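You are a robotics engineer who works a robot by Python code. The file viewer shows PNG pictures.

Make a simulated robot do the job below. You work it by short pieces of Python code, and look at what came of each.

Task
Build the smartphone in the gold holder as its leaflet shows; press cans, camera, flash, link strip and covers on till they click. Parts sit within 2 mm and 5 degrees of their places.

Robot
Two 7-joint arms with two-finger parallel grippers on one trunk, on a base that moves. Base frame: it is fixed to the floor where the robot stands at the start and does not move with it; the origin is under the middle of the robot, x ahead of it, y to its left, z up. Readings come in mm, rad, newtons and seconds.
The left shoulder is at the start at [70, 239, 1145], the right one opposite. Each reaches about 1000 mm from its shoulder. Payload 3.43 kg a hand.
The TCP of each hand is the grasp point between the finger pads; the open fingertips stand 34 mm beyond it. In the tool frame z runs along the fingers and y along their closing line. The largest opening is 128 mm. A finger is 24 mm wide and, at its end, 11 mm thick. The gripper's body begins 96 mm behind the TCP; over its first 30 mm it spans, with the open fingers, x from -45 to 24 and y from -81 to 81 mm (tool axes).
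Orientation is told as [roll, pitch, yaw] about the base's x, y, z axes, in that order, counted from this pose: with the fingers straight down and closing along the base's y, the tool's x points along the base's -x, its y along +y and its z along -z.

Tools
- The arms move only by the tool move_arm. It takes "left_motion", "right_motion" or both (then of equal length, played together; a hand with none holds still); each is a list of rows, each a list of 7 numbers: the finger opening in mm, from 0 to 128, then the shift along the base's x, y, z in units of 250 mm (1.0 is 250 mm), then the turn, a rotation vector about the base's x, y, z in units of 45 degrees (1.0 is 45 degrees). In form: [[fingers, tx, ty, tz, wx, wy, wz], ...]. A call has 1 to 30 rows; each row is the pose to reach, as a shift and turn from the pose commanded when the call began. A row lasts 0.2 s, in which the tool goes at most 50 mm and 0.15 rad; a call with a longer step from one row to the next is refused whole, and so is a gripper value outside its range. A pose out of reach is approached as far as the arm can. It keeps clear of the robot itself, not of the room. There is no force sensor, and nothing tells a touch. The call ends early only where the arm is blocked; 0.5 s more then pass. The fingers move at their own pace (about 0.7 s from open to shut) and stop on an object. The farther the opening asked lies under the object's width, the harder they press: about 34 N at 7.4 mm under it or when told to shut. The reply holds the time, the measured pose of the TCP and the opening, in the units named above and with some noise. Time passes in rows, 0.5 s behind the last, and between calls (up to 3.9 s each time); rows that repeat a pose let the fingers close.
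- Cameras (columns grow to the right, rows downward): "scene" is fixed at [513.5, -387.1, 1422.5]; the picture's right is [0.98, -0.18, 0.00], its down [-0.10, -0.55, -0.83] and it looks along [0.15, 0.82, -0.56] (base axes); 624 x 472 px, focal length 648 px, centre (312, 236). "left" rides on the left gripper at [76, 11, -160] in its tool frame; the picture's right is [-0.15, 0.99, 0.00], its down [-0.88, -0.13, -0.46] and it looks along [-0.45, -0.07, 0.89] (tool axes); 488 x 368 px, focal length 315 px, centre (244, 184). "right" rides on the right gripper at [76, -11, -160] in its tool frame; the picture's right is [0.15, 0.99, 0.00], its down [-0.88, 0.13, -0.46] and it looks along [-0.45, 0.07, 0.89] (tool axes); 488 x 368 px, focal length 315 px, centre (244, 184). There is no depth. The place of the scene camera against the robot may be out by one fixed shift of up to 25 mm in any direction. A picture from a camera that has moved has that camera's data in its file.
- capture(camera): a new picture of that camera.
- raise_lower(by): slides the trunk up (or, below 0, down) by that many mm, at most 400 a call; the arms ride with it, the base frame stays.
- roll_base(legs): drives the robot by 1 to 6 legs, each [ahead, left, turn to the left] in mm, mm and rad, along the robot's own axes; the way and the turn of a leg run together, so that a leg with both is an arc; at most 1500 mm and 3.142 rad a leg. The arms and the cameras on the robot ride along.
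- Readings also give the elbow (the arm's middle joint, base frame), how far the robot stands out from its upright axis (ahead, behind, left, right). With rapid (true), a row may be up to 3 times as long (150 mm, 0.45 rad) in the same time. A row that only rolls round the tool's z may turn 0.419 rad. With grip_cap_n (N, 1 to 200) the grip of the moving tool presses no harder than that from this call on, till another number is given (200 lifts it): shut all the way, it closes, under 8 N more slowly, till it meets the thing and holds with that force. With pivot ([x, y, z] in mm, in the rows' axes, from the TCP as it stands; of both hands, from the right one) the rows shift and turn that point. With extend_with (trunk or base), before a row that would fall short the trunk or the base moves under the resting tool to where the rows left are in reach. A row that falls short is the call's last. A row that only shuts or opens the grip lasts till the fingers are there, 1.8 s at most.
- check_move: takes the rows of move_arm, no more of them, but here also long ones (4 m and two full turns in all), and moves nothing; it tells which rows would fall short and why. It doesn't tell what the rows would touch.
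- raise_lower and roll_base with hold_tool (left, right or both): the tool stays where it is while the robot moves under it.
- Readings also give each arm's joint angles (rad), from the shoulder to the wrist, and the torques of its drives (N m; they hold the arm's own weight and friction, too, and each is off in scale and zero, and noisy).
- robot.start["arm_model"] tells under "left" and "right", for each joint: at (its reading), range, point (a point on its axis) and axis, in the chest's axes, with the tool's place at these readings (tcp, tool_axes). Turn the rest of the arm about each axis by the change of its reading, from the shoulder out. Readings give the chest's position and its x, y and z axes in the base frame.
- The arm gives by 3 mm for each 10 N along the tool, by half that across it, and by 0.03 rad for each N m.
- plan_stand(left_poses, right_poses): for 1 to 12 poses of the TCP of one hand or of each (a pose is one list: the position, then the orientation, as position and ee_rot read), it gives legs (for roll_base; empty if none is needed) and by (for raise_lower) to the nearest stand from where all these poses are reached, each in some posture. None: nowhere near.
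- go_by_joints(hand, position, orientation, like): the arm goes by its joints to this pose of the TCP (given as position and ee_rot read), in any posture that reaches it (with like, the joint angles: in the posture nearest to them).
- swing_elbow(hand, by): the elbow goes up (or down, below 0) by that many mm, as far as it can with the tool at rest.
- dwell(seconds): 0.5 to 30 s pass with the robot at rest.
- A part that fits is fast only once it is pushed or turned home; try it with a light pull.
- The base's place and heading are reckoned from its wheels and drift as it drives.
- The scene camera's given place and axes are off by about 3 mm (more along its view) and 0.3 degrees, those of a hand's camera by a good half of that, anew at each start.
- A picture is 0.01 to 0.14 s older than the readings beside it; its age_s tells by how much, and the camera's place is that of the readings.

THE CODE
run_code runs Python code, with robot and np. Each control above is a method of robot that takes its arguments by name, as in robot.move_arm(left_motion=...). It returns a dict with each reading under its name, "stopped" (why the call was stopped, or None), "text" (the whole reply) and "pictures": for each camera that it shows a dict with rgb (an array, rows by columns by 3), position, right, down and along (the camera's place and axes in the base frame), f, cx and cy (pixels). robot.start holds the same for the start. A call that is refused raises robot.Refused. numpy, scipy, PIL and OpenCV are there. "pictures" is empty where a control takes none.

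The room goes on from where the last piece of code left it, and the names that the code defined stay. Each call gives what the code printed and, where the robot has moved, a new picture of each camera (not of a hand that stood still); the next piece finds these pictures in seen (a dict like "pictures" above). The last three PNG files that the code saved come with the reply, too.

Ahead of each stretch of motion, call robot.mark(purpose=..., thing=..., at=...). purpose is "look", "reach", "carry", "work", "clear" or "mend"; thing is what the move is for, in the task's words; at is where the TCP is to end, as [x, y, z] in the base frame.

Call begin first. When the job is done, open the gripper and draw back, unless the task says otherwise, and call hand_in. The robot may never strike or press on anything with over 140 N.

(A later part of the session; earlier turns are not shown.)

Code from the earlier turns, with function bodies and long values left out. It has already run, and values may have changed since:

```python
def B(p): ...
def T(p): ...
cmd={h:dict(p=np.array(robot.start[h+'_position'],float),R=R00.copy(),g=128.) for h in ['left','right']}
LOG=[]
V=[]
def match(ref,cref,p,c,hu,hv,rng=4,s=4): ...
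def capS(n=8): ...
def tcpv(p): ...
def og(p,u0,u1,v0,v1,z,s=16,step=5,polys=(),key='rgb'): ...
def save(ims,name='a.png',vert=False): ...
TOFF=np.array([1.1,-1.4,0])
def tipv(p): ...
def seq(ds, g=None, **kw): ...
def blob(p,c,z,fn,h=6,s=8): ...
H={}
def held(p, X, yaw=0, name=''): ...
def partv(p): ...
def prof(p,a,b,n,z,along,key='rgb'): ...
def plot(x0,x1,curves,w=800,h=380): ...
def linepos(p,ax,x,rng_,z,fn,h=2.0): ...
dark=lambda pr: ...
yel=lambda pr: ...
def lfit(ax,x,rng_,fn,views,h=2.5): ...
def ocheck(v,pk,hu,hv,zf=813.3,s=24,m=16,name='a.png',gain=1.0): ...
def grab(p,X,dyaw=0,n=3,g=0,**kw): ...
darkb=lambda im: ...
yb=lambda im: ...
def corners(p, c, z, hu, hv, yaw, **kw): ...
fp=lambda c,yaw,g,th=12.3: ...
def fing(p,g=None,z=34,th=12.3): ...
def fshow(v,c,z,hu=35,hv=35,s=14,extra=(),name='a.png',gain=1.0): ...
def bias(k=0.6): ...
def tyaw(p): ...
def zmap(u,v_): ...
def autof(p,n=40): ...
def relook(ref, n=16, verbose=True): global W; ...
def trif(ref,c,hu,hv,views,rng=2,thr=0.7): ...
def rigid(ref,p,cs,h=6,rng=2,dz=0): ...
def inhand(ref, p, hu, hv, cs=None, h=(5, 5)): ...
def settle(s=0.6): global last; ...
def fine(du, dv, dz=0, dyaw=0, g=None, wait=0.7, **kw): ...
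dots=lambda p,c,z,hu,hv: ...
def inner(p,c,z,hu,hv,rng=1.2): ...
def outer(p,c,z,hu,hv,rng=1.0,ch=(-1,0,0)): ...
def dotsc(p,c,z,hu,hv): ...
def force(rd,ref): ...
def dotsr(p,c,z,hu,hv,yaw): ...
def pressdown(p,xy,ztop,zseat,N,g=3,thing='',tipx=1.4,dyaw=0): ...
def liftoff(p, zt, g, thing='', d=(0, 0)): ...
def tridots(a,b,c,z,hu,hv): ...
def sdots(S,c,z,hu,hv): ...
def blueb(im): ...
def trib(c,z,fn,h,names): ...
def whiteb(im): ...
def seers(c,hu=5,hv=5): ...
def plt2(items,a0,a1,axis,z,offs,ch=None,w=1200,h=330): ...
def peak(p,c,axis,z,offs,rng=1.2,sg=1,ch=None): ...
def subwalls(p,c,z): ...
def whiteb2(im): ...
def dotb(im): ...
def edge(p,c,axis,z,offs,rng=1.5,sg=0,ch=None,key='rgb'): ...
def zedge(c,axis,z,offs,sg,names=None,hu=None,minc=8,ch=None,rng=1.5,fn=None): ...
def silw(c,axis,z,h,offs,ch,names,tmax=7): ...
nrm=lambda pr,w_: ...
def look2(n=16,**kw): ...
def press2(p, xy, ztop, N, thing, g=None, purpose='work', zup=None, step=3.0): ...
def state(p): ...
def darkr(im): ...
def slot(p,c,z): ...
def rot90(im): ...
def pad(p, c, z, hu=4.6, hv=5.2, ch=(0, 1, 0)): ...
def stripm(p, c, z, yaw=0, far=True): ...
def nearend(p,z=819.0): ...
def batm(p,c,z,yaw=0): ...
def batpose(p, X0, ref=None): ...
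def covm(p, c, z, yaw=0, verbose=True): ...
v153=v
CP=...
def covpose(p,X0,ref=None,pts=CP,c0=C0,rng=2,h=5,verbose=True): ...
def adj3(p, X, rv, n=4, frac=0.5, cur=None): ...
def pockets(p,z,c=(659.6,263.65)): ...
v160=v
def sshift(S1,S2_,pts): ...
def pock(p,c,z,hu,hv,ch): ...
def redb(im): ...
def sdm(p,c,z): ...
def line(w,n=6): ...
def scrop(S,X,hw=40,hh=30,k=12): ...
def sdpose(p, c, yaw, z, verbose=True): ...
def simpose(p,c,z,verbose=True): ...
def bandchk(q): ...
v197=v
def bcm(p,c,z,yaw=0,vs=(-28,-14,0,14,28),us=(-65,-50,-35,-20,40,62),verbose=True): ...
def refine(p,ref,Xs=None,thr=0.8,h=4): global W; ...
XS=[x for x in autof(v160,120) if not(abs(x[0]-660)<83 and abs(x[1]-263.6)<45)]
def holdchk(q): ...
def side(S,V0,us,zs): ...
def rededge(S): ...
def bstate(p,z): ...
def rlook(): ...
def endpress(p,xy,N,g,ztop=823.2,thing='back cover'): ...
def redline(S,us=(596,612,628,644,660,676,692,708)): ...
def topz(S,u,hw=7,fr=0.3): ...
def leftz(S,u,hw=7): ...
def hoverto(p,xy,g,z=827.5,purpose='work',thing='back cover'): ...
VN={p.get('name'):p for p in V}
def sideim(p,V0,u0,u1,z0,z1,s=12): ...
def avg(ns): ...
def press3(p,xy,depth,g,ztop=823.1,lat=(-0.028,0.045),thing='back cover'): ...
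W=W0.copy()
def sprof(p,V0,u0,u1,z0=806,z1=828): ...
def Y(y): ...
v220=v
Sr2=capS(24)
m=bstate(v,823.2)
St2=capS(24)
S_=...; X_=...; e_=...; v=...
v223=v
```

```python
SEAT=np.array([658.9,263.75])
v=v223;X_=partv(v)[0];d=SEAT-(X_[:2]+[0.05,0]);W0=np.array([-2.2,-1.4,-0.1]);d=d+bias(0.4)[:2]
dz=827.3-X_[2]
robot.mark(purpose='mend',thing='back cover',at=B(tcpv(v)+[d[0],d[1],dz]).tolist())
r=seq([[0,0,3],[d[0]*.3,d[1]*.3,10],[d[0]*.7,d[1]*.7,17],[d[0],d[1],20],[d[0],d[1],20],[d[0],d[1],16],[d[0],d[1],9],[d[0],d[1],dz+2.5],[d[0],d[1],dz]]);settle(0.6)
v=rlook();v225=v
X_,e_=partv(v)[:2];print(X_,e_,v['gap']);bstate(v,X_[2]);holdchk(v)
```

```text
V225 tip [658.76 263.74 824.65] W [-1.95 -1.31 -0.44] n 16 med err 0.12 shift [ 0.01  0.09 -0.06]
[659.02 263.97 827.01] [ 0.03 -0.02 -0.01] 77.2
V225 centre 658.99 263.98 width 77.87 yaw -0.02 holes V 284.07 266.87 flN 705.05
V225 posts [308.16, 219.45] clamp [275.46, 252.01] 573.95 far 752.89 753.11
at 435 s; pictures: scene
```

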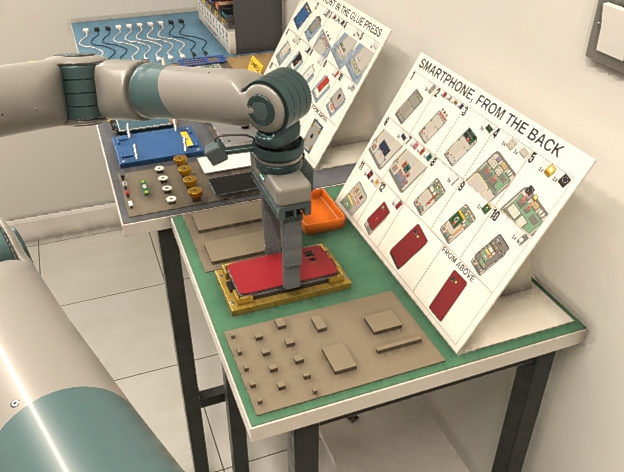

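```python
r=seq([[0,-0.03*i,-0.9*i] for i in range(1,6)]);settle(0.6)
v=rlook();v226=v
X_,e_=partv(v)[:2];print(X_,e_,force(v['rd'],v225['rd']),v['gap']);bstate(v,X_[2])
Su2=capS(24);print(rededge(Su2))
```

```text
V226 tip [658.61 263.53 820.86] W [-2.08 -1.38  0.27] n 16 med err 0.10 shift [ 0.03  0.21 -0.18]
[658.87 263.76 823.21] [0.04 0.   0.  ] [0.79 1.21 1.91] 77.2
V226 centre 658.85 263.78 width 77.87 yaw -0.03 holes V 283.81 266.67 flN 704.50
[302.7, 223.6, 223.7]
at 437 s; pictures: scene, left
```

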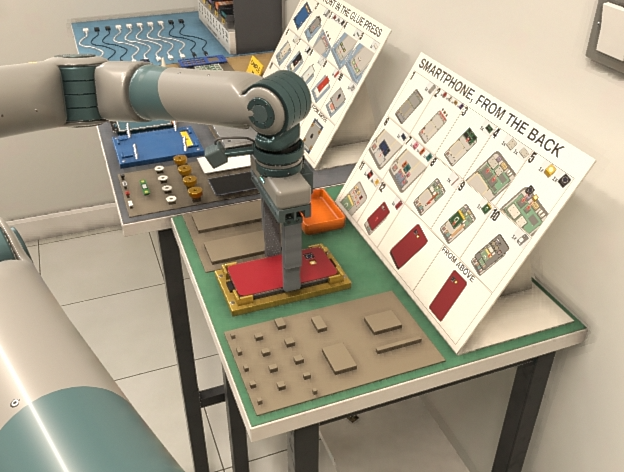

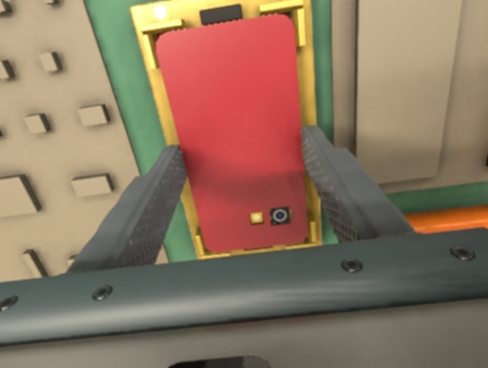

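```python
robot.mark(purpose='clear',thing='back cover',at=B(tcpv(v)+[0,0,6.5]).tolist())
H.clear()
r=seq([[0,0,0,83],[0,0,0,83],[0,0,3.5,83],[0,0,6.5,83],[0.2,0.1,6.5,83],[0.2,0.1,6.5,56]],grip_cap_n=200);settle(0.5)
v=rlook();v227=v;Sa2=capS(32);print(rededge(Sa2),v['gap'])
W0=np.array([-2.1,-1.35,-0.2])
r=press3(v,(658.9,263.72),25,56)
v=rlook();v228=v
rd=v['rd'];print(force(rd,v227['rd']),(np.array(v227['rd']['left_joint torques'])-rd['left_joint torques']).round(1),r['stopped'])
Sz2=capS(32)
print(redline(Sa2).round(1));print(redline(Sz2).round(1))
```

```text
V227 tip [657.72 263.44 826.17] W [-3.29 -1.47 -0.93] n 16 med err 0.12 shift [-0.26  0.08  0.03]
[302.7, 223.6, 223.6] 56.7
V228 tip [659.39 264.08 823.57] W [-1.62 -2.29 24.58] n 13 med err 0.14 shift [ 0.01 -0.1   0.13]
[-4.44  4.07 49.87] [24.4  5.3 17.3  3.5  0.  -1.5 -0. ] None
[[302.6 302.7 302.8 302.4 299.  301.2 300.7 302.8]
 [224.3 223.7 223.7 223.2 227.5 223.1 223.7 223.9]]
[[302.3 302.5 302.5 302.3 298.6 302.1 300.1 302.6]
 [224.  223.5 223.5 223.  227.  222.7 223.6 223.7]]
at 442 s; pictures: scene, left
```

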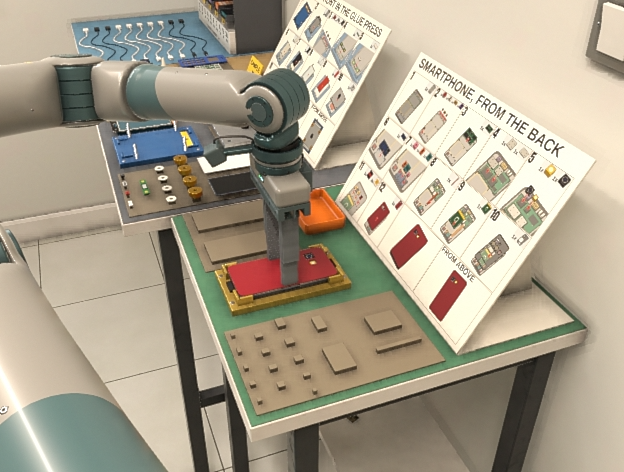

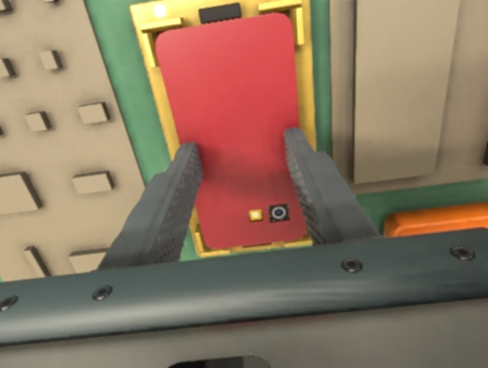

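```python
VN={p.get('name'):p for p in V}
def wz(p): return tcpv(p)-T(p['cmd']['p']+p['cmd']['R']@TOFF)
for grp in([62,63,64,65,66,67],[71,72,73,74,75],[78,79,80,81,82],[86,87,88,89,90,91],[94,95,96,97,98],[105,106,107,108,109,110,111],[138,139,140,141,142,143,144],[155,156,157,158,159,160]):
    ref=VN['V%d'%grp[0]]
    for n in grp:
        p=VN['V%d'%n];print(p['name'],tipv(p).round(2),'W',wz(p).round(2),'F',force(p['rd'],ref['rd']).round(1),'gap',p['gap'])
    print()
for n in('V155','V156','V157','V158','V159','V160'):
    z={'V155':829,'V156':822.8,'V157':820,'V158':820.2,'V159':819,'V160':819}[n]
    try: covpose(VN[n],[659.3 if n!='V155' else 658.5,263.6,z])
    except Exception as e: print(n,e)
```

```text
V62 [688.46 257.13 825.77] W [-1.88 -0.55  0.48] F [0. 0. 0.] gap 15.5
V63 [687.17 255.82 818.65] W [-2.4  -0.98 -0.74] F [ 0.4 -0.2 -0.3] gap 15.5
V64 [686.98 255.98 819.34] W [-2.57 -0.81 -0.05] F [ 0.2 -0.1 -0.8] gap 20.6
V65 [687.77 255.47 818.85] W [-2.75 -1.76  3.3 ] F [0.3 0.2 7.3] gap 2.8
V66 [688.35 255.62 818.57] W [-2.18 -1.49  6.32] F [-0.7 -0.3 12. ] gap 2.8
V67 [688.83 255.29 818.54] W [-1.72 -1.8   9.59] F [-1.5  1.2 18.9] gap 2.8

V71 [686.64 255.84 822.18] W [-2.6  -1.02 -0.46] F [0. 0. 0.] gap 15.4
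V72 [686.79 256.78 818.5 ] W [-2.69 -0.33 -0.61] F [ 0.1 -0.4 -0.1] gap 15.4
V73 [687.33 256.57 818.66] W [-2.11 -0.53 -0.45] F [ 0.5 -0.2 -1.2] gap 20.5
V74 [687.43 255.41 818.4 ] W [-2.68 -1.7   6.67] F [-1.8 -0.4 13.2] gap 3.0
V75 [687.2  255.86 827.86] W [-2.82 -1.19 -0.44] F [-0.1  0.1 -0.3] gap 28.5

V78 [687.87 281.5  823.69] W [-2.58  0.12 -0.44] F [0. 0. 0.] gap 23.3
V79 [688.05 280.46 820.09] W [-2.43 -0.48  0.07] F [-0.   0.   0.3] gap 23.3
V80 [687.88 280.55 819.63] W [-2.56 -0.36 -0.39] F [ 0.1 -0.   0.1] gap 28.3
V81 [688.05 280.47 818.43] W [-2.31 -1.1   7.04] F [-0.8  2.4 15.1] gap 2.6
V82 [688.16 280.66 825.84] W [-2.05 -0.83  0.54] F [-0.1  0.2 -0. ] gap 21.7

V86 [710.66 266.2  825.21] W [-2.05 -1.02 -1.14] F [0. 0. 0.] gap 6.9
V87 [710.29 266.35 821.14] W [-2.19 -1.3  -1.23] F [-0.1  0.1  0.3] gap 6.9
V88 [710.   266.45 820.52] W [-2.49 -1.46 -0.09] F [ 0.  -0.2  0.9] gap 6.9
V89 [709.81 266.62 820.01] W [-2.62 -1.26 -0.6 ] F [-0.2  0.1  0.1] gap 13.1
V90 [710.39 267.42 821.16] W [-2.72 -0.51  6.69] F [-1.4  1.5 14.7] gap 0.0
V91 [711.   267.52 827.28] W [-1.95 -0.41 -0.02] F [-0.1 -0.1  0.2] gap 18.7

V94 [710.39 283.96 827.34] W [-1.68 -0.51 -0.12] F [0. 0. 0.] gap 12.2
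V95 [709.86 283.46 822.92] W [-2.01 -0.63  0.15] F [-0.1 -0.1  0.3] gap 12.2
V96 [709.65 283.64 822.42] W [-2.17 -0.42 -0.34] F [-0.1  0.1 -0.2] gap 16.5
V97 [710.  283.4 822.3] W [-2.75 -0.59  7.76] F [-1.5  1.2 15.2] gap 2.9
V98 [710.87 283.36 827.78] W [-1.74 -0.58 -0.52] F [-0.1  0.2 -0.2] gap 25.5

V105 [710.73 284.57 826.91] W [-4.43 -0.66 -0.39] F [0. 0. 0.] gap 2.5
V106 [687.36 281.22 818.19] W [-4.85 -0.33 15.07] F [-4.6  7.1 33.9] gap 2.5
V107 [710.75 282.25 827.07] W [-4.43 -1.69  0.27] F [ 0.3 -0.5 -0.6] gap 2.5
V108 [709.53 284.55 821.25] W [-5.4  -0.94  0.58] F [ 0.1 -0.3  0.5] gap 18.7
V109 [710.02 284.4  820.22] W [-5.42 -1.08  0.45] F [ 0.4 -0.4  0.9] gap 12.7
V110 [710.85 284.07 821.84] W [-4.88 -1.37  0.27] F [ 0.1 -0.3  0. ] gap 12.7
V111 [710.49 284.29 820.08] W [-4.7  -1.6   0.71] F [ 0.6 -0.3  2.4] gap 12.7

V138 [642.24 240.12 825.63] W [-2.51 -1.17  0.07] F [0. 0. 0.] gap 8.0
V139 [642.59 240.15 819.16] W [-2.27 -1.24 -0.15] F [ 0.1 -0.   0.2] gap 8.0
V140 [643.11 239.98 819.56] W [-1.7  -1.38  0.25] F [-0.1  0.2  0. ] gap 15.1
V141 [642.13 241.35 817.81] W [-2.42 -1.15  9.42] F [-2.6  1.8 19.8] gap 0.0
V142 [643.11 241.82 825.12] W [-1.26 -0.61  0.12] F [-0.  -0.   0.6] gap 56.2
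V143 [642.17 240.2  817.51] W [-1.49 -1.33 16.62] F [-2.3  3.  37.1] gap 0.1
V144 [641.3  240.19 823.87] W [-2.07 -1.31 -1.13] F [-0.1  0.1  0.8] gap 55.7

V155 [657.95 263.6  827.19] W [-3.04 -0.82  0.69] F [0. 0. 0.] gap 77.0
V156 [659.09 263.42 821.01] W [-2.02 -1.16 -0.08] F [ 0.1  0.  -0.2] gap 77.0
V157 [658.64 263.62 817.98] W [-2.26 -1.07  0.19] F [ 0.  -0.1 -0.5] gap 77.0
V158 [658.21 263.76 817.32] W [-2.6  -1.12 -0.47] F [-0.1  0.1 -0.2] gap 82.3
V159 [659.46 263.2  819.53] W [-2.55 -1.28 18.49] F [-5.9  3.  38.9] gap 70.4
V160 [659.66 263.45 825.92] W [-2.23 -1.27 -0.18] F [-0.2  0.1  0.4] gap 70.8

V155 10 [658.84 263.72 829.54  -0.78  -0.44  -0.  ] rms 0.28
V156 8 [660.1  263.44 822.89  -0.41  -0.56   0.05] rms 0.21
V157 6 [659.5  263.7  820.52  -0.54  -0.05   0.04] rms 0.05
V158 6 [659.52 263.73 820.22  -0.1    0.03   0.01] rms 0.03
V159 6 [659.71 263.61 819.3   -0.31   0.45   0.04] rms 0.05
V160 6 [659.72 263.55 819.16  -0.31   0.09   0.03] rms 0.04
at 442 s; pictures: none, as the robot has not moved
```

```python
import copy,io,contextlib
Wsave=W.copy();Hs=dict(H);H.clear()
for n in('V157','V158','V159','V160'):
    p=dict(VN[n]);p['d']=np.array(p['d']).copy()
    if n!='V160':
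        s=io.StringIO()
        with contextlib.redirect_stdout(s): refine(p,v160,XS)
        print(s.getvalue().split('\n')[0])
    z={'V157':820.4,'V158':820.2,'V159':819.2,'V160':819.1}[n]
    covpose(p,[659.6,263.6,z],ref=v160,c0=np.array([659.72,263.55,819.16]),pts=CP[:11]) if n!='V160' else None
    print('   rim sides',[[round(float(edge(p,(uu,vv_),'V',z+1.8,np.linspace(-4,4,5),1.6,sg,(-1,0,1))[0]),2) for uu in(610,630,700,710)] for vv_,sg in((302.8,-1),(224.5,1))],'near',[round(float(edge(p,(581.9,vv_),'U',z+1.8,np.linspace(-3,3,7),1.6,1,(0,0,1))[0]),2) for vv_ in(258,268)])
    holdchk(p)
# the frame itself before the mid cover, same holder reference
for n in('V152','V151','V147','V144'):
    p=dict(VN[n]);p['d']=np.array(p['d']).copy();s=io.StringIO()
    with contextlib.redirect_stdout(s): refine(p,v160,XS)
    print(s.getvalue().split('\n')[0]);holdchk(p)
    print('   frame sides',[[round(float(edge(p,(uu,vv_),'V',817.7,np.linspace(-4,4,5),1.6,sg,(-1,0,1))[0]),2) for uu in(610,620,700,710)] for vv_,sg in((302.8,-1),(224.5,1))])
W=Wsave;H.update(Hs)
save([og(VN['V152'],570,600,218,310,817.7,12),og(v160,570,600,218,310,820.9,12),og(v220,570,600,218,310,823.2,12)],vert=True)
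```

```text
V157 tip [658.62 263.64 817.8 ] W [-2.26 -1.02  0.01] n 21 med err 0.08 shift [ 0.08  0.18 -0.15]
V157 11 [659.56 263.72 819.95  -0.54  -0.34   0.02] rms 0.19
   rim sides [[303.15, 303.22, 303.26, 303.47], [224.29, 224.32, 224.26, 224.08]] near [581.33, 581.31]
V157 posts [308.07, 219.06] clamp [275.39, 251.97] 574.0 far 749.59 750.06
V158 tip [658.17 263.76 817.06] W [-2.68 -1.07 -0.73] n 21 med err 0.11 shift [-0.27  0.28 -0.36]
V158 11 [659.56 263.72 819.61  -0.18  -0.28   0.03] rms 0.15
   rim sides [[303.08, 303.23, 303.29, 303.58], [224.46, 224.46, 224.33, 224.17]] near [581.35, 581.33]
V158 posts [308.01, 218.99] clamp [275.4, 251.96] 574.04 far 750.79 750.53
V159 tip [659.49 263.27 819.51] W [-2.55 -1.17 18.47] n 19 med err 0.13 shift [-0.06  0.36 -0.07]
V159 11 [659.76 263.66 819.13  -0.03   0.16   0.01] rms 0.05
   rim sides [[303.01, 303.07, 303.3, 303.41], [224.4, 224.34, 224.25, 224.12]] near [581.62, 581.59]
V159 posts [308.21, 219.15] clamp [275.51, 252.03] 574.01 far 751.27 751.29
   rim sides [[302.94, 302.96, 303.27, 303.34], [224.29, 224.26, 224.11, 224.02]] near [581.6, 581.55]
V160 posts [308.11, 219.39] clamp [275.38, 251.97] 574.01 far 752.78 752.68
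V152 tip [644.9  272.76 819.88] W [-1.78 -1.73  0.35] n 20 med err 0.14 shift [-0.59  0.    0.17]
V152 posts [308.34, 219.46] clamp [275.8, 252.08] 573.85 far 753.49 754.03
   frame sides [[302.93, 302.94, 302.98, 303.0], [224.79, 224.78, 225.09, 224.63]]
V151 tip [644.56 273.32 819.86] W [-1.87 -1.33  0.33] n 20 med err 0.25 shift [-0.41 -0.08  0.29]
V151 posts [308.39, 219.17] clamp [275.79, 252.11] 573.98 far 752.72 753.39
   frame sides [[302.89, 302.85, 302.37, 302.71], [224.73, 224.73, 225.28, 224.04]]
V147 tip [643.95 272.92 826.91] W [-1.97 -1.47  0.33] n 22 med err 0.21 shift [-0.34  0.    0.22]
V147 posts [308.39, 218.89] clamp [275.78, 252.08] 573.99 far 752.4 752.49
   frame sides [[302.91, 302.86, 302.26, 302.64], [224.79, 224.78, 224.74, 225.24]]
V144 tip [641.1  240.32 824.35] W [-2.34 -1.24 -0.65] n 20 med err 0.32 shift [-0.59 -0.31  0.35]
V144 posts [308.32, 219.37] clamp [275.66, 252.03] 573.68 far 751.94 752.54
   frame sides [[302.95, 302.95, 302.19, 303.88], [224.81, 224.87, 224.86, 224.83]]
at 442 s; pictures: a.png
```

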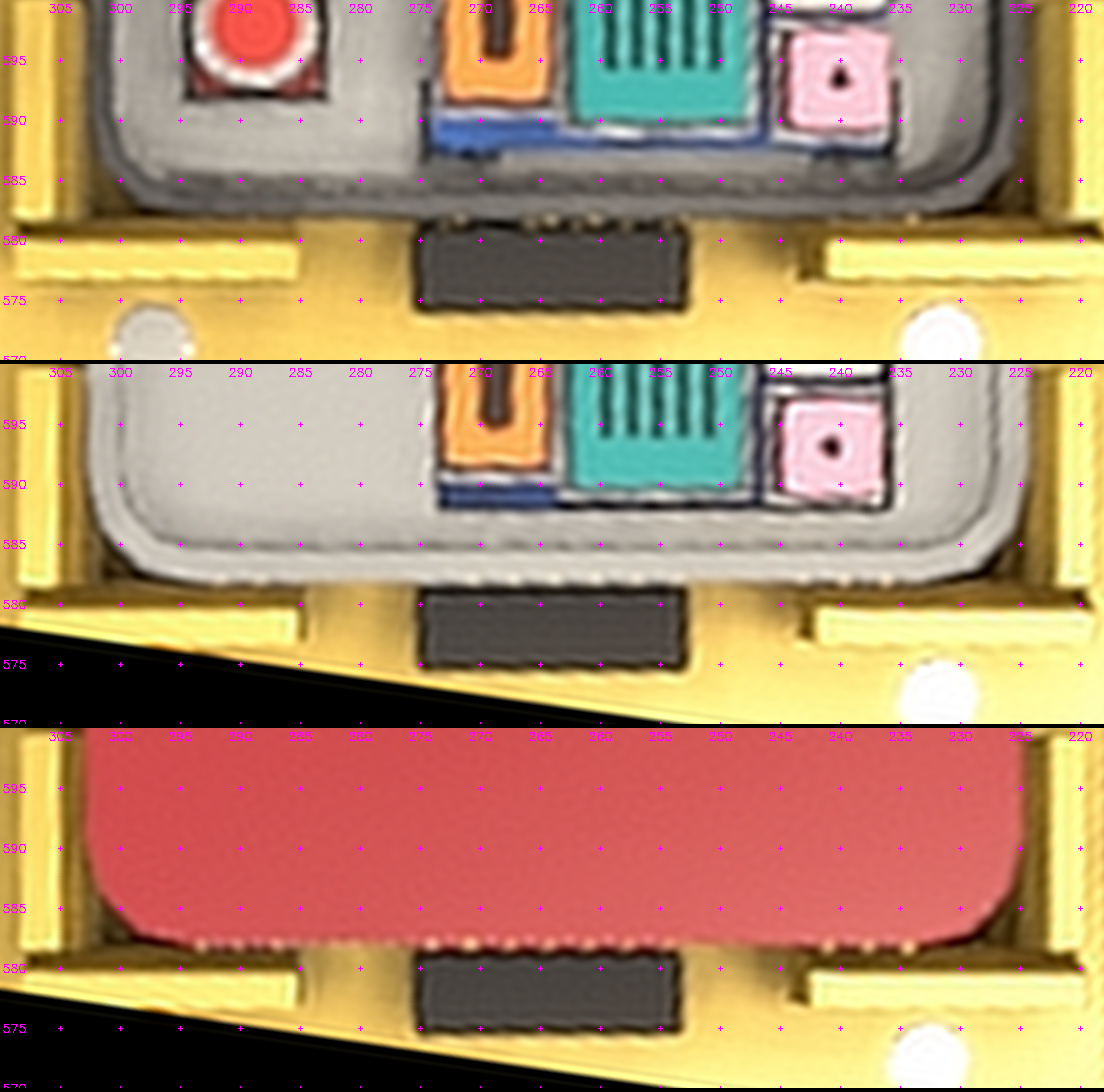

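```python
Wsave=W.copy();Hs=dict(H);H.clear()
ims=[]
for n in('V139','V140','V141','V142','V143','V144','V147','V152'):
    p=VN[n];ch=(1,0,-1);z=817.5
    try:
        e=[[round(float(edge(p,(uu,vv_),'V',z,np.linspace(-2,2,5),2,sg,ch)[0]),2) for uu in(614,672)] for vv_,sg in((244.5,-1),(235.8,1))]
        u=[round(float(edge(p,(uu,240.2),'U',z,np.linspace(-2,2,5),2.5,sg,(0,0,1))[0]),2) for uu,sg in((607.5,-1),(677.5,1))]
        ref=[round(float(x),2) for x in (edge(p,(593,244.3),'V',820,np.linspace(-1,1,3),1.5,-1,(1,0,0))[0],)]
        print(n,T(p['position']).round(1),'V',np.mean(e,0).round(2),'U',u,'len %.2f'%(u[1]-u[0]),ref)
    except Exception as ex: print(n,ex)
    ims.append(og(p,585,695,228,252,z,8,step=10))
save(ims);W=Wsave;H.update(Hs)
for n in('S3','S4','Sd'): print(n,globals()[n]['rd']['t'] if 'rd' in globals()[n] else None)
print({n:VN[n]['rd']['t'] for n in('V139','V140','V141','V142','V143','V144')})
```

```text
V139 [ 568.3  252.1 1013.4] V [240.24 239.64] U [608.58, 679.49] len 70.91 [244.55]
V140 [ 569.1  252.2 1013.9] V [240.36 240.2 ] U [608.32, 678.56] len 70.24 [244.64]
V141 [ 567.2  254.  1011.8] V [240.45 240.78] U [608.36, 677.06] len 68.70 [244.57]
V142 [ 569.2  254.9 1019.5] V [240.82 240.39] U [608.49, 678.67] len 70.18 [244.64]
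V143 [ 566.7  252.5 1011.3] V [240.86 240.75] U [608.12, 677.44] len 69.32 [244.54]
V144 [ 567.4  252.7 1018.3] V [241.1  240.53] U [607.8, 677.55] len 69.75 [244.68]
V147 [ 570.1  285.6 1020.9] V [240.96 240.57] U [607.74, 677.76] len 70.02 [244.69]
V152 [ 569.7  285.3 1013.4] V [241.02 241.35] U [607.75, 677.54] len 69.79 [244.61]
S3 None
S4 None
Sd None
{'V139': 255.0, 'V140': 256.3, 'V141': 259.3, 'V142': 261.3, 'V143': 265.2, 'V144': 267.3}
at 442 s; pictures: a.png
```

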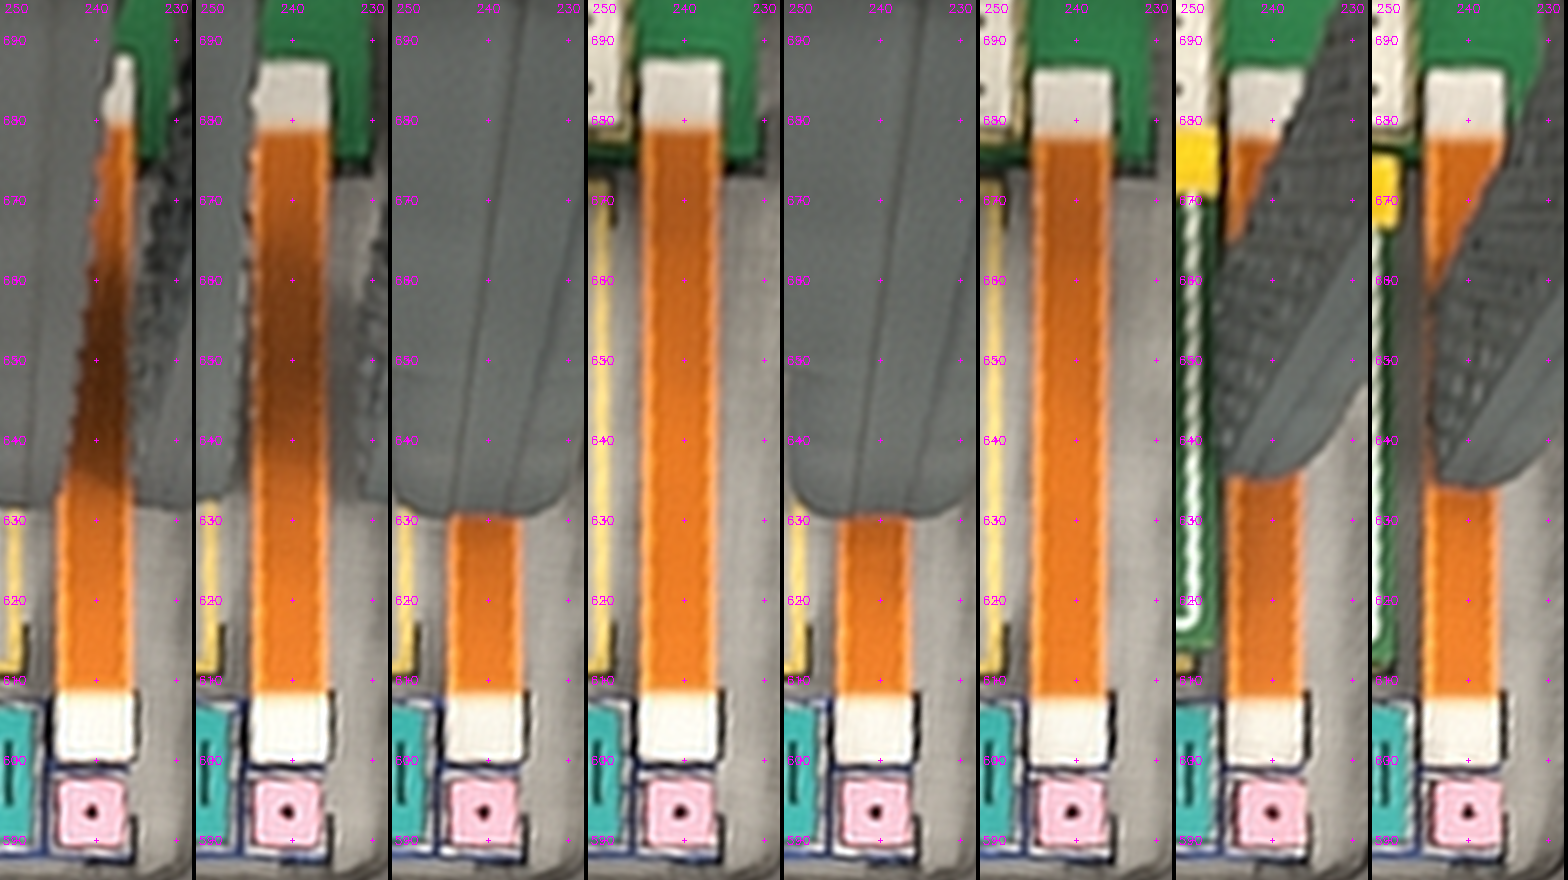

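```python
v=v228;W=tcpv(v)-T(cmd['left']['p']+cmd['left']['R']@TOFF);W0=np.array([-2.2,-1.3,-0.2])
t=tipv(v);over=W[2]-W0[2];d=np.array([658.9,263.72])-(t[:2]-(W-W0)[:2]);up=over+(827.5-t[2]);dn=over+(820.7-t[2])
robot.mark(purpose='reach',thing='back cover',at=B(np.array([658.9,263.7,820.7+34])).tolist())
r=seq([[0.2,-0.4,over*0.35,56],[0.5,-0.85,over*0.75,56],[0.7,-1.1,over+2,56],[0.7,-1.1,up,56],[d[0],d[1],up,56],[d[0],d[1],up,85],[d[0],d[1],up-1,85],[d[0],d[1],(up+dn)/2,85],[d[0],d[1],dn,85]],grip_cap_n=200);settle(0.6)
v=rlook();v229=v
print(v['gap']);bstate(v,823.2);print(rededge(capS(24)))
```

```text
V229 tip [658.71 263.62 820.31] W [-2.04 -1.26 -0.59] n 16 med err 0.13 shift [-0.    0.18  0.14]
85.5
V229 centre 658.88 263.79 width 77.90 yaw -0.04 holes V 283.69 266.66 flN 704.65
[302.7, 223.7, 223.7]
at 445 s; pictures: scene, left
```

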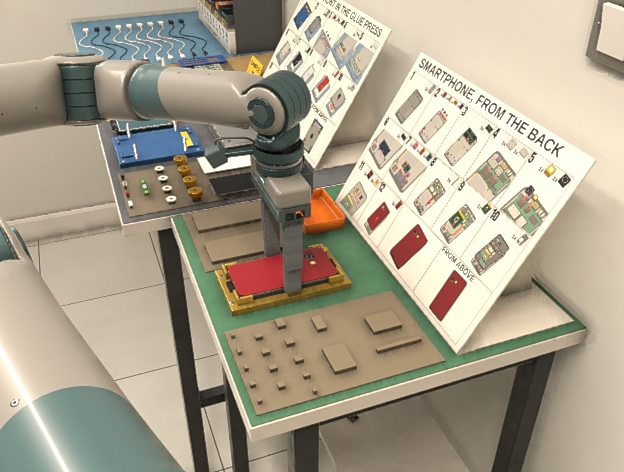

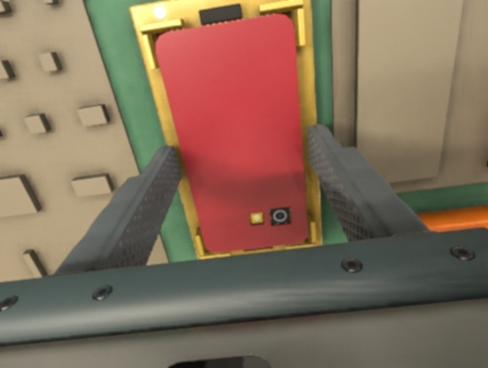

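```python
robot.mark(purpose='work',thing='back cover',at=B(tcpv(v)).tolist())
r=seq([[0,0,0,81],[0,0,0,74.5]],grip_cap_n=10);settle(0.5)
v=rlook();v230=v;print(v['gap'])
r=seq([[0,0,0.6],[0,0,1.3]]);settle(0.6)
v=rlook();v231=v
print('rise',(tipv(v)-tipv(v230)).round(2),force(v['rd'],v229['rd']),v['gap']);bstate(v,823.2);print(rededge(capS(24)))
# the flash before and after its press, for comparison
for n in('V88','V89','V91','V112','V144'):
    p=VN[n];c=blob(p,(710.5,266.5),820.6,lambda im:np.clip(im[...,2].astype(float)-im[...,2].min(),0,None),h=3.5);print(n,T(p['position']).round(0),c.round(2))
save([og(VN[n],700,721,256,277,820.6,14) for n in('V88','V89','V91','V112','V144')])
```

```text
V230 tip [658.72 263.7  820.18] W [-2.06 -1.26 -0.71] n 16 med err 0.10 shift [0.11 0.33 0.  ]
77.6
V231 tip [658.18 263.88 821.58] W [-2.57 -1.03 -0.62] n 16 med err 0.12 shift [-0.19  0.19 -0.15]
rise [-0.54  0.18  1.39] [-0.13 -0.03 -0.99] 77.6
V231 centre 658.63 264.03 width 78.53 yaw -0.00 holes V 284.13 266.94 flN 705.76
[305.0, 225.5, 225.4]
V88 [ 635.  279. 1014.] [710.71 267.38 820.6 ]
V89 [ 635.  280. 1014.] [710.67 266.49 820.6 ]
V91 [ 636.  281. 1021.] [710.38 266.54 820.6 ]
V112 [ 631.  189. 1017.] [710.43 266.51 820.6 ]
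V144 [ 567.  253. 1018.] [710.66 266.56 820.6 ]
at 448 s; pictures: scene, left, a.png
```

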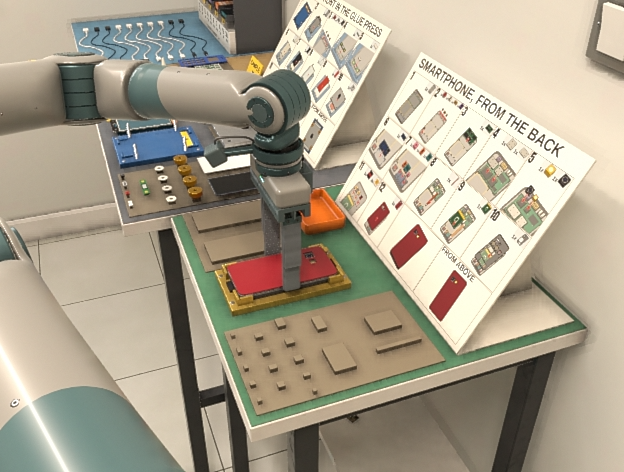

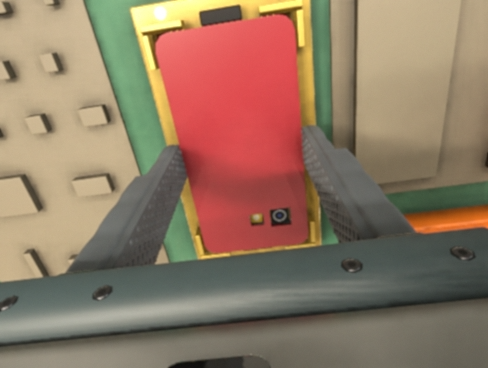

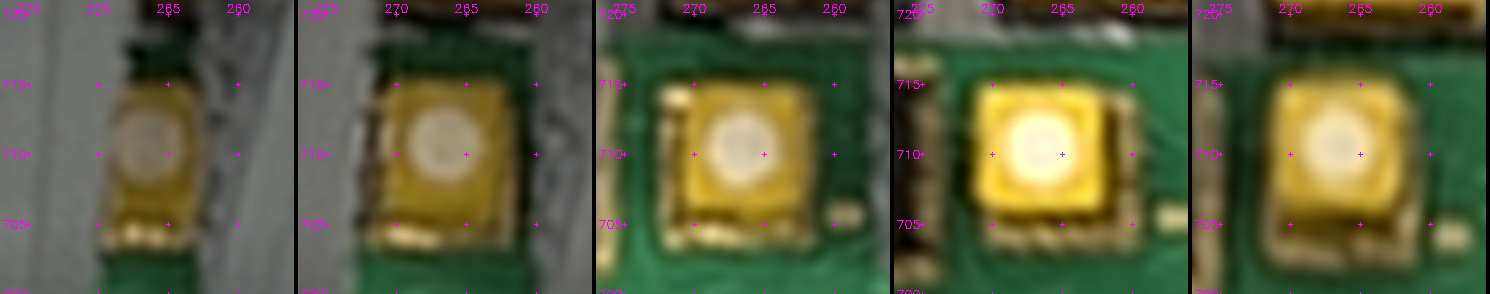

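```python
held(v230,[658.88,263.79,823.2],0,'back');H['size']=(77,39)
v=v231;X_=partv(v)[0];print(X_);W0=np.array([-2.2,-1.3,-0.4]);d=SEAT-X_[:2]+bias(0.5)[:2]
dz=827.0-X_[2]
robot.mark(purpose='mend',thing='back cover',at=B(tcpv(v)+[d[0],d[1],dz]).tolist())
r=seq([[0,0,3],[d[0]*.4,d[1]*.4,9],[d[0],d[1],13],[d[0],d[1],13],[d[0],d[1],9],[d[0],d[1],dz+2],[d[0],d[1],dz]]);settle(0.6)
v=rlook();v232=v
X_,e_=partv(v)[:2];print(X_,e_,v['gap']);bstate(v,X_[2])
Sh=capS(40)
# thickness: opening of the holes seen at a slant, back cover against mid cover (both on their stands)
cs=[]
for q,z,c in((v153,809.7,(686.6,391.1)),(v153,809.7,(686.6,374)),(v197,810.3,(686.2,486.8)),(v197,810.3,(686.2,469.8))):
    pr=prof(q,(c[0]-11,c[1]),(c[0]+11,c[1]),89,z,[[0,d_] for d_ in np.linspace(-2,2,9)]);pv=prof(q,(c[0],c[1]-11),(c[0],c[1]+11),89,z,[[d_,0] for d_ in np.linspace(-2,2,9)])
    cs.append(np.hstack([plot(0,22,[(pr[:,0],'U R '+q['name']),(pr[:,1],'G'),(pr[:,2],'B')],w=760,h=240),plot(0,22,[(pv[:,0],'V R'),(pv[:,1],'G'),(pv[:,2],'B')],w=760,h=240)]))
save(cs,vert=True)
```

```text
in hand at [-0.17  0.09 30.98]
[658.34 263.97 824.59]
V232 tip [659.18 264.33 824.24] W [-1.97 -0.53 -0.37] n 14 med err 0.09 shift [-0.09  0.35  0.06]
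[659.34 264.42 827.25] [-0.02  0.01 -0.06] 77.6
V232 centre 659.84 264.57 width 77.98 yaw -0.05 holes V 284.72 267.51 flN 705.95
at 451 s; pictures: scene, a.png
```

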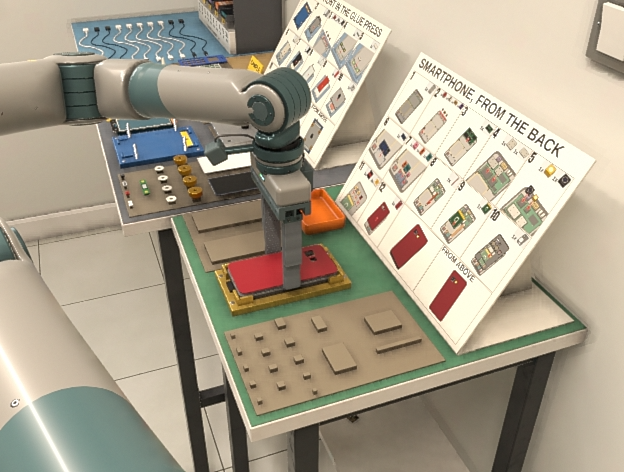

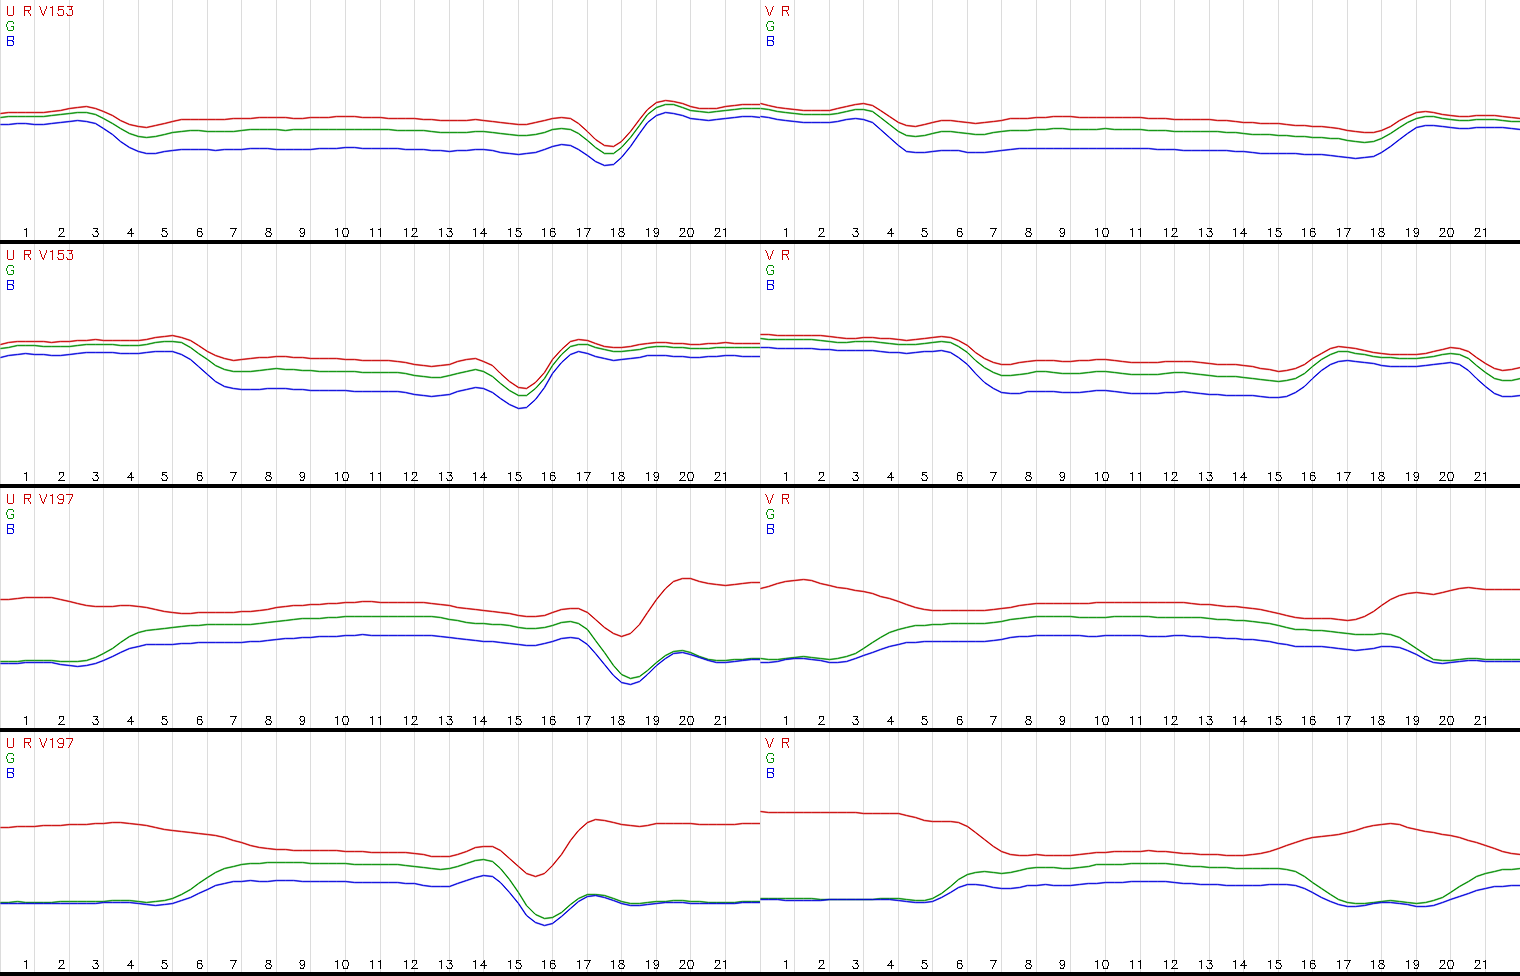

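```python
Wsave=W.copy();Hs=dict(H);H.clear()
for n in('V152','V157','V158','V159'):
    p=dict(VN[n]);p['d']=np.array(p['d']).copy();s=io.StringIO()
    with contextlib.redirect_stdout(s): refine(p,v160,XS)
    out=[]
    for nm,c,h in(('pink',(593.3,240.7,820.0),2.2),('teal',(598,255,820.0),4.5),('orange',(598.5,268.9,820.0),3),('icon',(640,273.3,818.4),10),('lens',(710.45,283.5,821.85),4),('flash',(710.5,266.55,820.6),3),('clamp',(577,274,813.5),3)):
        q=match(v160,np.array(c),p,np.array(c),h,h,2);out.append((nm,q and q[2][:2].round(2).tolist()))
    print(n,out)
W=Wsave;H.update(Hs)
print(cmd['left'],tipv(v232),partv(v232)[0],len(LOG))
p=rlook();bstate(p,partv(p)[0][2]);print(partv(p)[0])
print(robot.start['text'][:1500] if 'text' in robot.start else robot.start.keys())
```

```text
V152 [('pink', [0.0, 0.0]), ('teal', [-0.03, 0.11]), ('orange', [-0.22, 0.14]), ('icon', [0.06, 0.21]), ('lens', [0.24, 0.3]), ('flash', [0.38, 0.22]), ('clamp', [-0.18, 0.28])]
V157 [('pink', [-0.04, 0.02]), ('teal', [-0.05, 0.03]), ('orange', [-0.06, 0.05]), ('icon', [-0.09, 0.04]), ('lens', [-0.16, 0.05]), ('flash', [-0.03, 0.08]), ('clamp', [-0.02, 0.01])]
V158 [('pink', [-0.05, -0.05]), ('teal', [-0.02, 0.02]), ('orange', [-0.05, 0.04]), ('icon', [-0.11, 0.02]), ('lens', [-0.28, 0.02]), ('flash', [-0.17, 0.12]), ('clamp', [-0.0, 0.01])]
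V159 [('pink', [0.01, -0.03]), ('teal', [-0.0, 0.09]), ('orange', [-0.15, 0.11]), ('icon', [0.03, 0.12]), ('lens', [-0.01, 0.1]), ('flash', [0.02, 0.16]), ('clamp', [-0.02, 0.11])]
{'p': array([602.51, 382.49, 858.61]), 'R': array([[-0.98, -0.18,  0.  ],
       [-0.18,  0.98, -0.  ],
       [-0.  , -0.  , -1.  ]]), 'g': 74.5} [659.18 264.33 824.24] [659.34 264.42 827.25] 220
V233 tip [659.18 264.33 824.24] W [-1.97 -0.53 -0.37] n 14 med err 0.09 shift [-0.09  0.34  0.06]
V233 centre 659.87 264.59 width 77.95 yaw -0.04 holes V 284.69 267.49 flN 706.01
[659.34 264.42 827.25]
t: 0.0
left_position: [475.6, 493.5, 1068.4]
left_ee_rot: [0.0, 0.001, -0.001]
left_finger_gap: 128.2
left_joint angles: [1.553, 1.307, -1.084, 1.913, 1.731, -2.011, 0.641]
left_joint torques: [14.61, -0.24, 9.9, -0.17, -0.11, -0.14, -0.03]
left_elbow: [208.4, 645.2, 1157.3]
right_position: [362.1, -27.5, 1126.1]
right_ee_rot: [-0.002, 0.002, 0.001]
right_finger_gap: 128.1
right_joint angles: [1.765, 0.253, -1.059, 2.187, -1.073, 1.895, -1.075]
right_joint torques: [23.23, 1.07, 8.04, -3.85, 0.04, 0.37, 0.06]
right_elbow: [481.3, -320.9, 1243.1]
trunk travel left (down, up): [-625.0, 315.0]
robot x, y, heading: [2.1, -1.2, 0.001]
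stands out: [567.0, 299.0, 725.0, 399.0]
chest position: [3.6, 1.3, 1144.6]
chest axes: [[1.0, 0.0, -0.0034], [0.0, 1.0, -0.0018], [0.0034, 0.0018, 1.0]]
at 451 s; pictures: none, as the robot has not moved
```

```python
from PIL import Image
S=capS(8)
print(S.keys())
im=np.clip(S['rgb'],0,255).astype(np.uint8)
Image.fromarray(im).resize((im.shape[1]*2,im.shape[0]*2),Image.BICUBIC).save('/tmp/a_scene.png')
im=np.clip(v232['rgb'],0,255).astype(np.uint8)
Image.fromarray(im).resize((im.shape[1]*2,im.shape[0]*2),Image.BICUBIC).save('/tmp/a_hand.png')
print(list(VN.keys())[-40:])
import glob,os
fs=sorted(glob.glob('/tmp/*.png'),key=os.path.getmtime)
print(len(fs));print([os.path.basename(f) for f in fs][:80])
print(os.getcwd(),os.listdir('.')[:100])
```

```text
dict_keys(['position', 'right', 'down', 'along', 'f', 'cx', 'cy', 'age_s', 'rgb', 'r', 'sd', 'kind', 'obs'])
['V188', 'V189', 'V190', 'V191', 'V192', 'V193', 'V194', 'V195', 'V196', 'V197', 'V198', 'V199', 'V200', 'V201', 'V202', 'V203', 'V204', 'V205', 'V206', 'V208', 'V209', 'V210', 'V211', 'V212', 'V213', 'V214', 'V215', 'V216', 'V217', 'V218', 'V219', 'V220', 'V221', 'V222', 'V223', 'V224', 'V225', 'V226', 'V227', 'V228']
2
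['a_scene.png', 'a_hand.png']
/workdir/runs/start0 ['now.json', '.link', '.new', 'a.png', '.mark', 'c.png', '.shown', 'printed.txt', 'pics', 'b.png']
at 451 s; pictures: a_scene.png, a_hand.png
```

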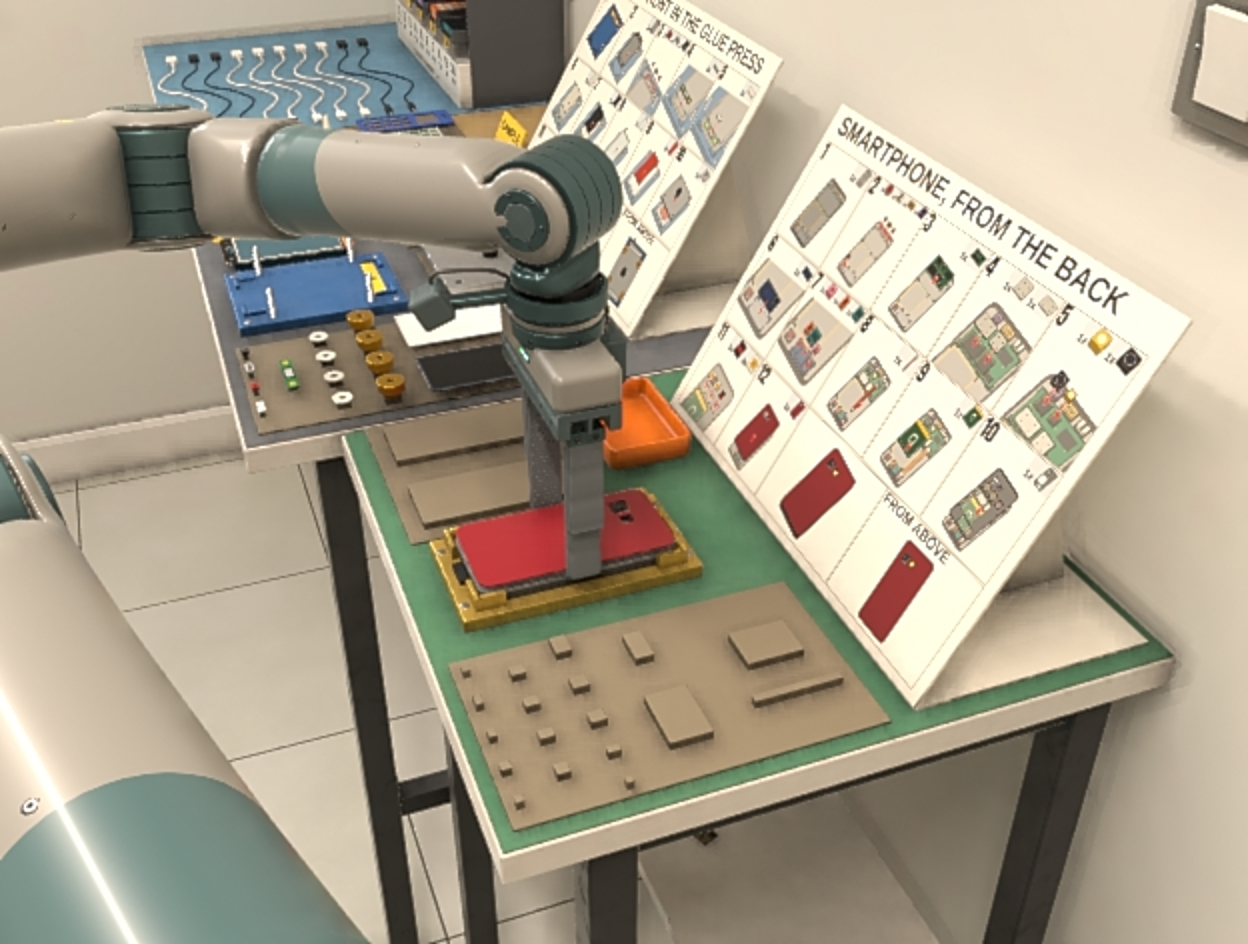

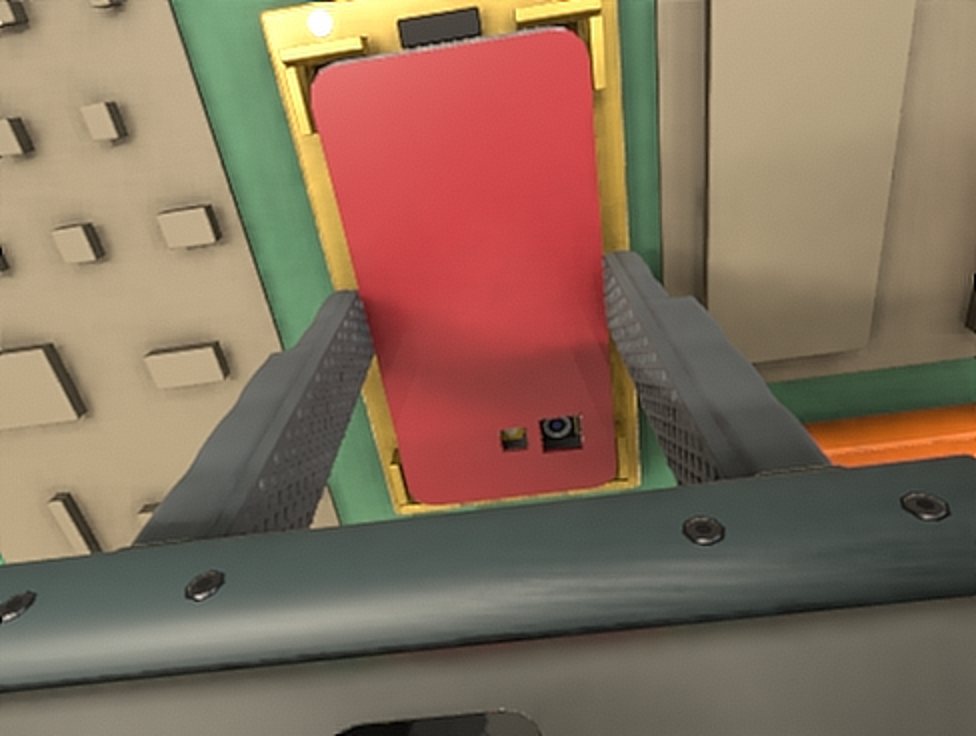

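```python
for k,p in list(VN.items()):
    try:
        n=int(k[1:])
        if n>=140: print(k,np.round(tipv(p),1),end=' | ')
    except Exception as e: pass
print()
print(len(LOG))
print(LOG[-1]['r'].keys())
print(os.listdir('pics')[-10:],len(os.listdir('pics')))
```

```text
V140 [643.1 240.  819.6] | V141 [642.1 241.4 817.8] | V142 [643.1 241.8 825.1] | V143 [642.2 240.2 817.5] | V144 [641.3 240.2 823.9] | V145 [758.9 120.1 820.5] | V146 [760.  120.2 813.8] | V147 [643.9 272.8 826.6] | V148 [644.2 274.2 819.8] | V149 [644.  274.1 819.6] | V150 [643.8 273.2 820.8] | V151 [644.5 273.2 819.4] | V152 [645.  272.6 819.5] | V153 [635.  370.9 817.5] | V154 [635.3 370.6 807.9] | V155 [658.  263.6 827.2] | V156 [659.1 263.4 821. ] | V157 [658.6 263.6 818. ] | V158 [658.2 263.8 817.3] | V159 [659.5 263.2 819.5] | V160 [659.7 263.4 825.9] | V161 [587.8  88.2 816.5] | V162 [588.1  85.9 811.1] | V163 [588.3  85.5 827.3] | V164 [624.  166.3 825.2] | V165 [624.3 164.5 816.6] | V166 [624.6 163.6 814.5] | V167 [624.4 163.8 813.2] | V168 [624.5 163.7 813.4] | V169 [624.  167.9 814.6] | V170 [623.4 167.9 809. ] | V171 [623.6 168.1 809.1] | V172 [597.2 183.2 811.7] | V173 [596.5 183.8 802.1] | V174 [596.3 183.4 802.1] | V175 [596.5 183.1 812.5] | V176 [698.8 241.3 826.8] | V177 [699.4 241.2 822.7] | V178 [699.2 241.3 822.3] | V179 [699.  241.5 823. ] | V180 [588.  154.  813.7] | V181 [587.4 153.8 808.5] | V182 [587.6 153.6 807.6] | V183 [688.8 285.1 827.5] | V184 [688.5 285.7 828. ] | V185 [688.7 285.  827.4] | V186 [688.3 285.3 822.6] | V187 [689.  286.2 821.8] | V188 [688.7 285.7 821.9] | V189 [688.5 285.4 821.8] | V190 [587.5 120.1 814.8] | V191 [587.6 121.7 807.4] | V192 [587.7 122.  808.1] | V193 [688.  264.1 825.3] | V194 [688.8 264.  822.8] | V195 [688.2 263.6 821.7] | V196 [688.8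 263.2 821.7] | V197 [635.8 466.5 823.3] | V198 [635.4 466.8 807.7] | V199 [635.6 466.7 807.5] | V200 [660.  263.4 828.3] | V201 [659.9 259.9 828.3] | V202 [660.3 263.  821. ] | V203 [659.5 263.4 820.3] | V204 [659.7 262.1 819.3] | V205 [660.1 263.4 823.5] | V206 [660.1 263.4 823.4] | V208 [660.  264.1 820.3] | V209 [659.8 263.5 820.2] | V210 [658.8 264.  823.3] | V211 [660.6 263.2 821.4] | V212 [660.  263.4 820.2] | V213 [659.9 263.4 820.1] | V214 [661.1 263.9 819.7] | V215 [603.6 263.7 822.9] | V216 [715.  262.8 822.2] | V217 [715.  262.8 822.2] | V218 [639.4 265.1 828.9] | V219 [660.7 264.2 824. ] | V220 [659.1 263.7 819.8] | V221 [658.6 263.5 820.8] | V222 [658.6 263.6 820.9] | V223 [658.6 263.5 820.9] | V224 [659.1 263.3 824.1] | V225 [658.8 263.7 824.7] | V226 [658.6 263.5 820.9] | V227 [657.7 263.4 826.2] | V228 [659.4 264.1 823.6] | 
220
dict_keys(['stopped', 'text', 't', 'left_position', 'left_ee_rot', 'left_finger_gap', 'left_joint angles', 'left_joint torques', 'left_elbow', 'right_position', 'right_ee_rot', 'right_finger_gap', 'right_joint angles', 'right_joint torques', 'right_elbow', "left joints allow a turn about the tool's z of", 'trunk travel left (down, up)', 'robot x, y, heading', 'stands out', 'chest position', 'chest axes'])
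['3311_right.json', '588_left.json', '501_left.png', '4417_left.png', '2072_left.json', '2630_left.json', '1345_left.json', '1469_left.png', '2135_left.png', '3529_left.png'] 10900
at 451 s; pictures: none, as the robot has not moved
```

```python
def up(p,box,k=4):
    im=np.clip(p['rgb'],0,255).astype(np.uint8)[box[1]:box[3],box[0]:box[2]]
    return Image.fromarray(im).resize((im.shape[1]*k,im.shape[0]*k),Image.BICUBIC)
up(VN['V196'],(0,0,488,368),3).save('/tmp/a_scene.png')
up(VN['V160'],(0,0,488,368),3).save('/tmp/a_hand.png')
```

```text
at 451 s; pictures: a_scene.png, a_hand.png
```

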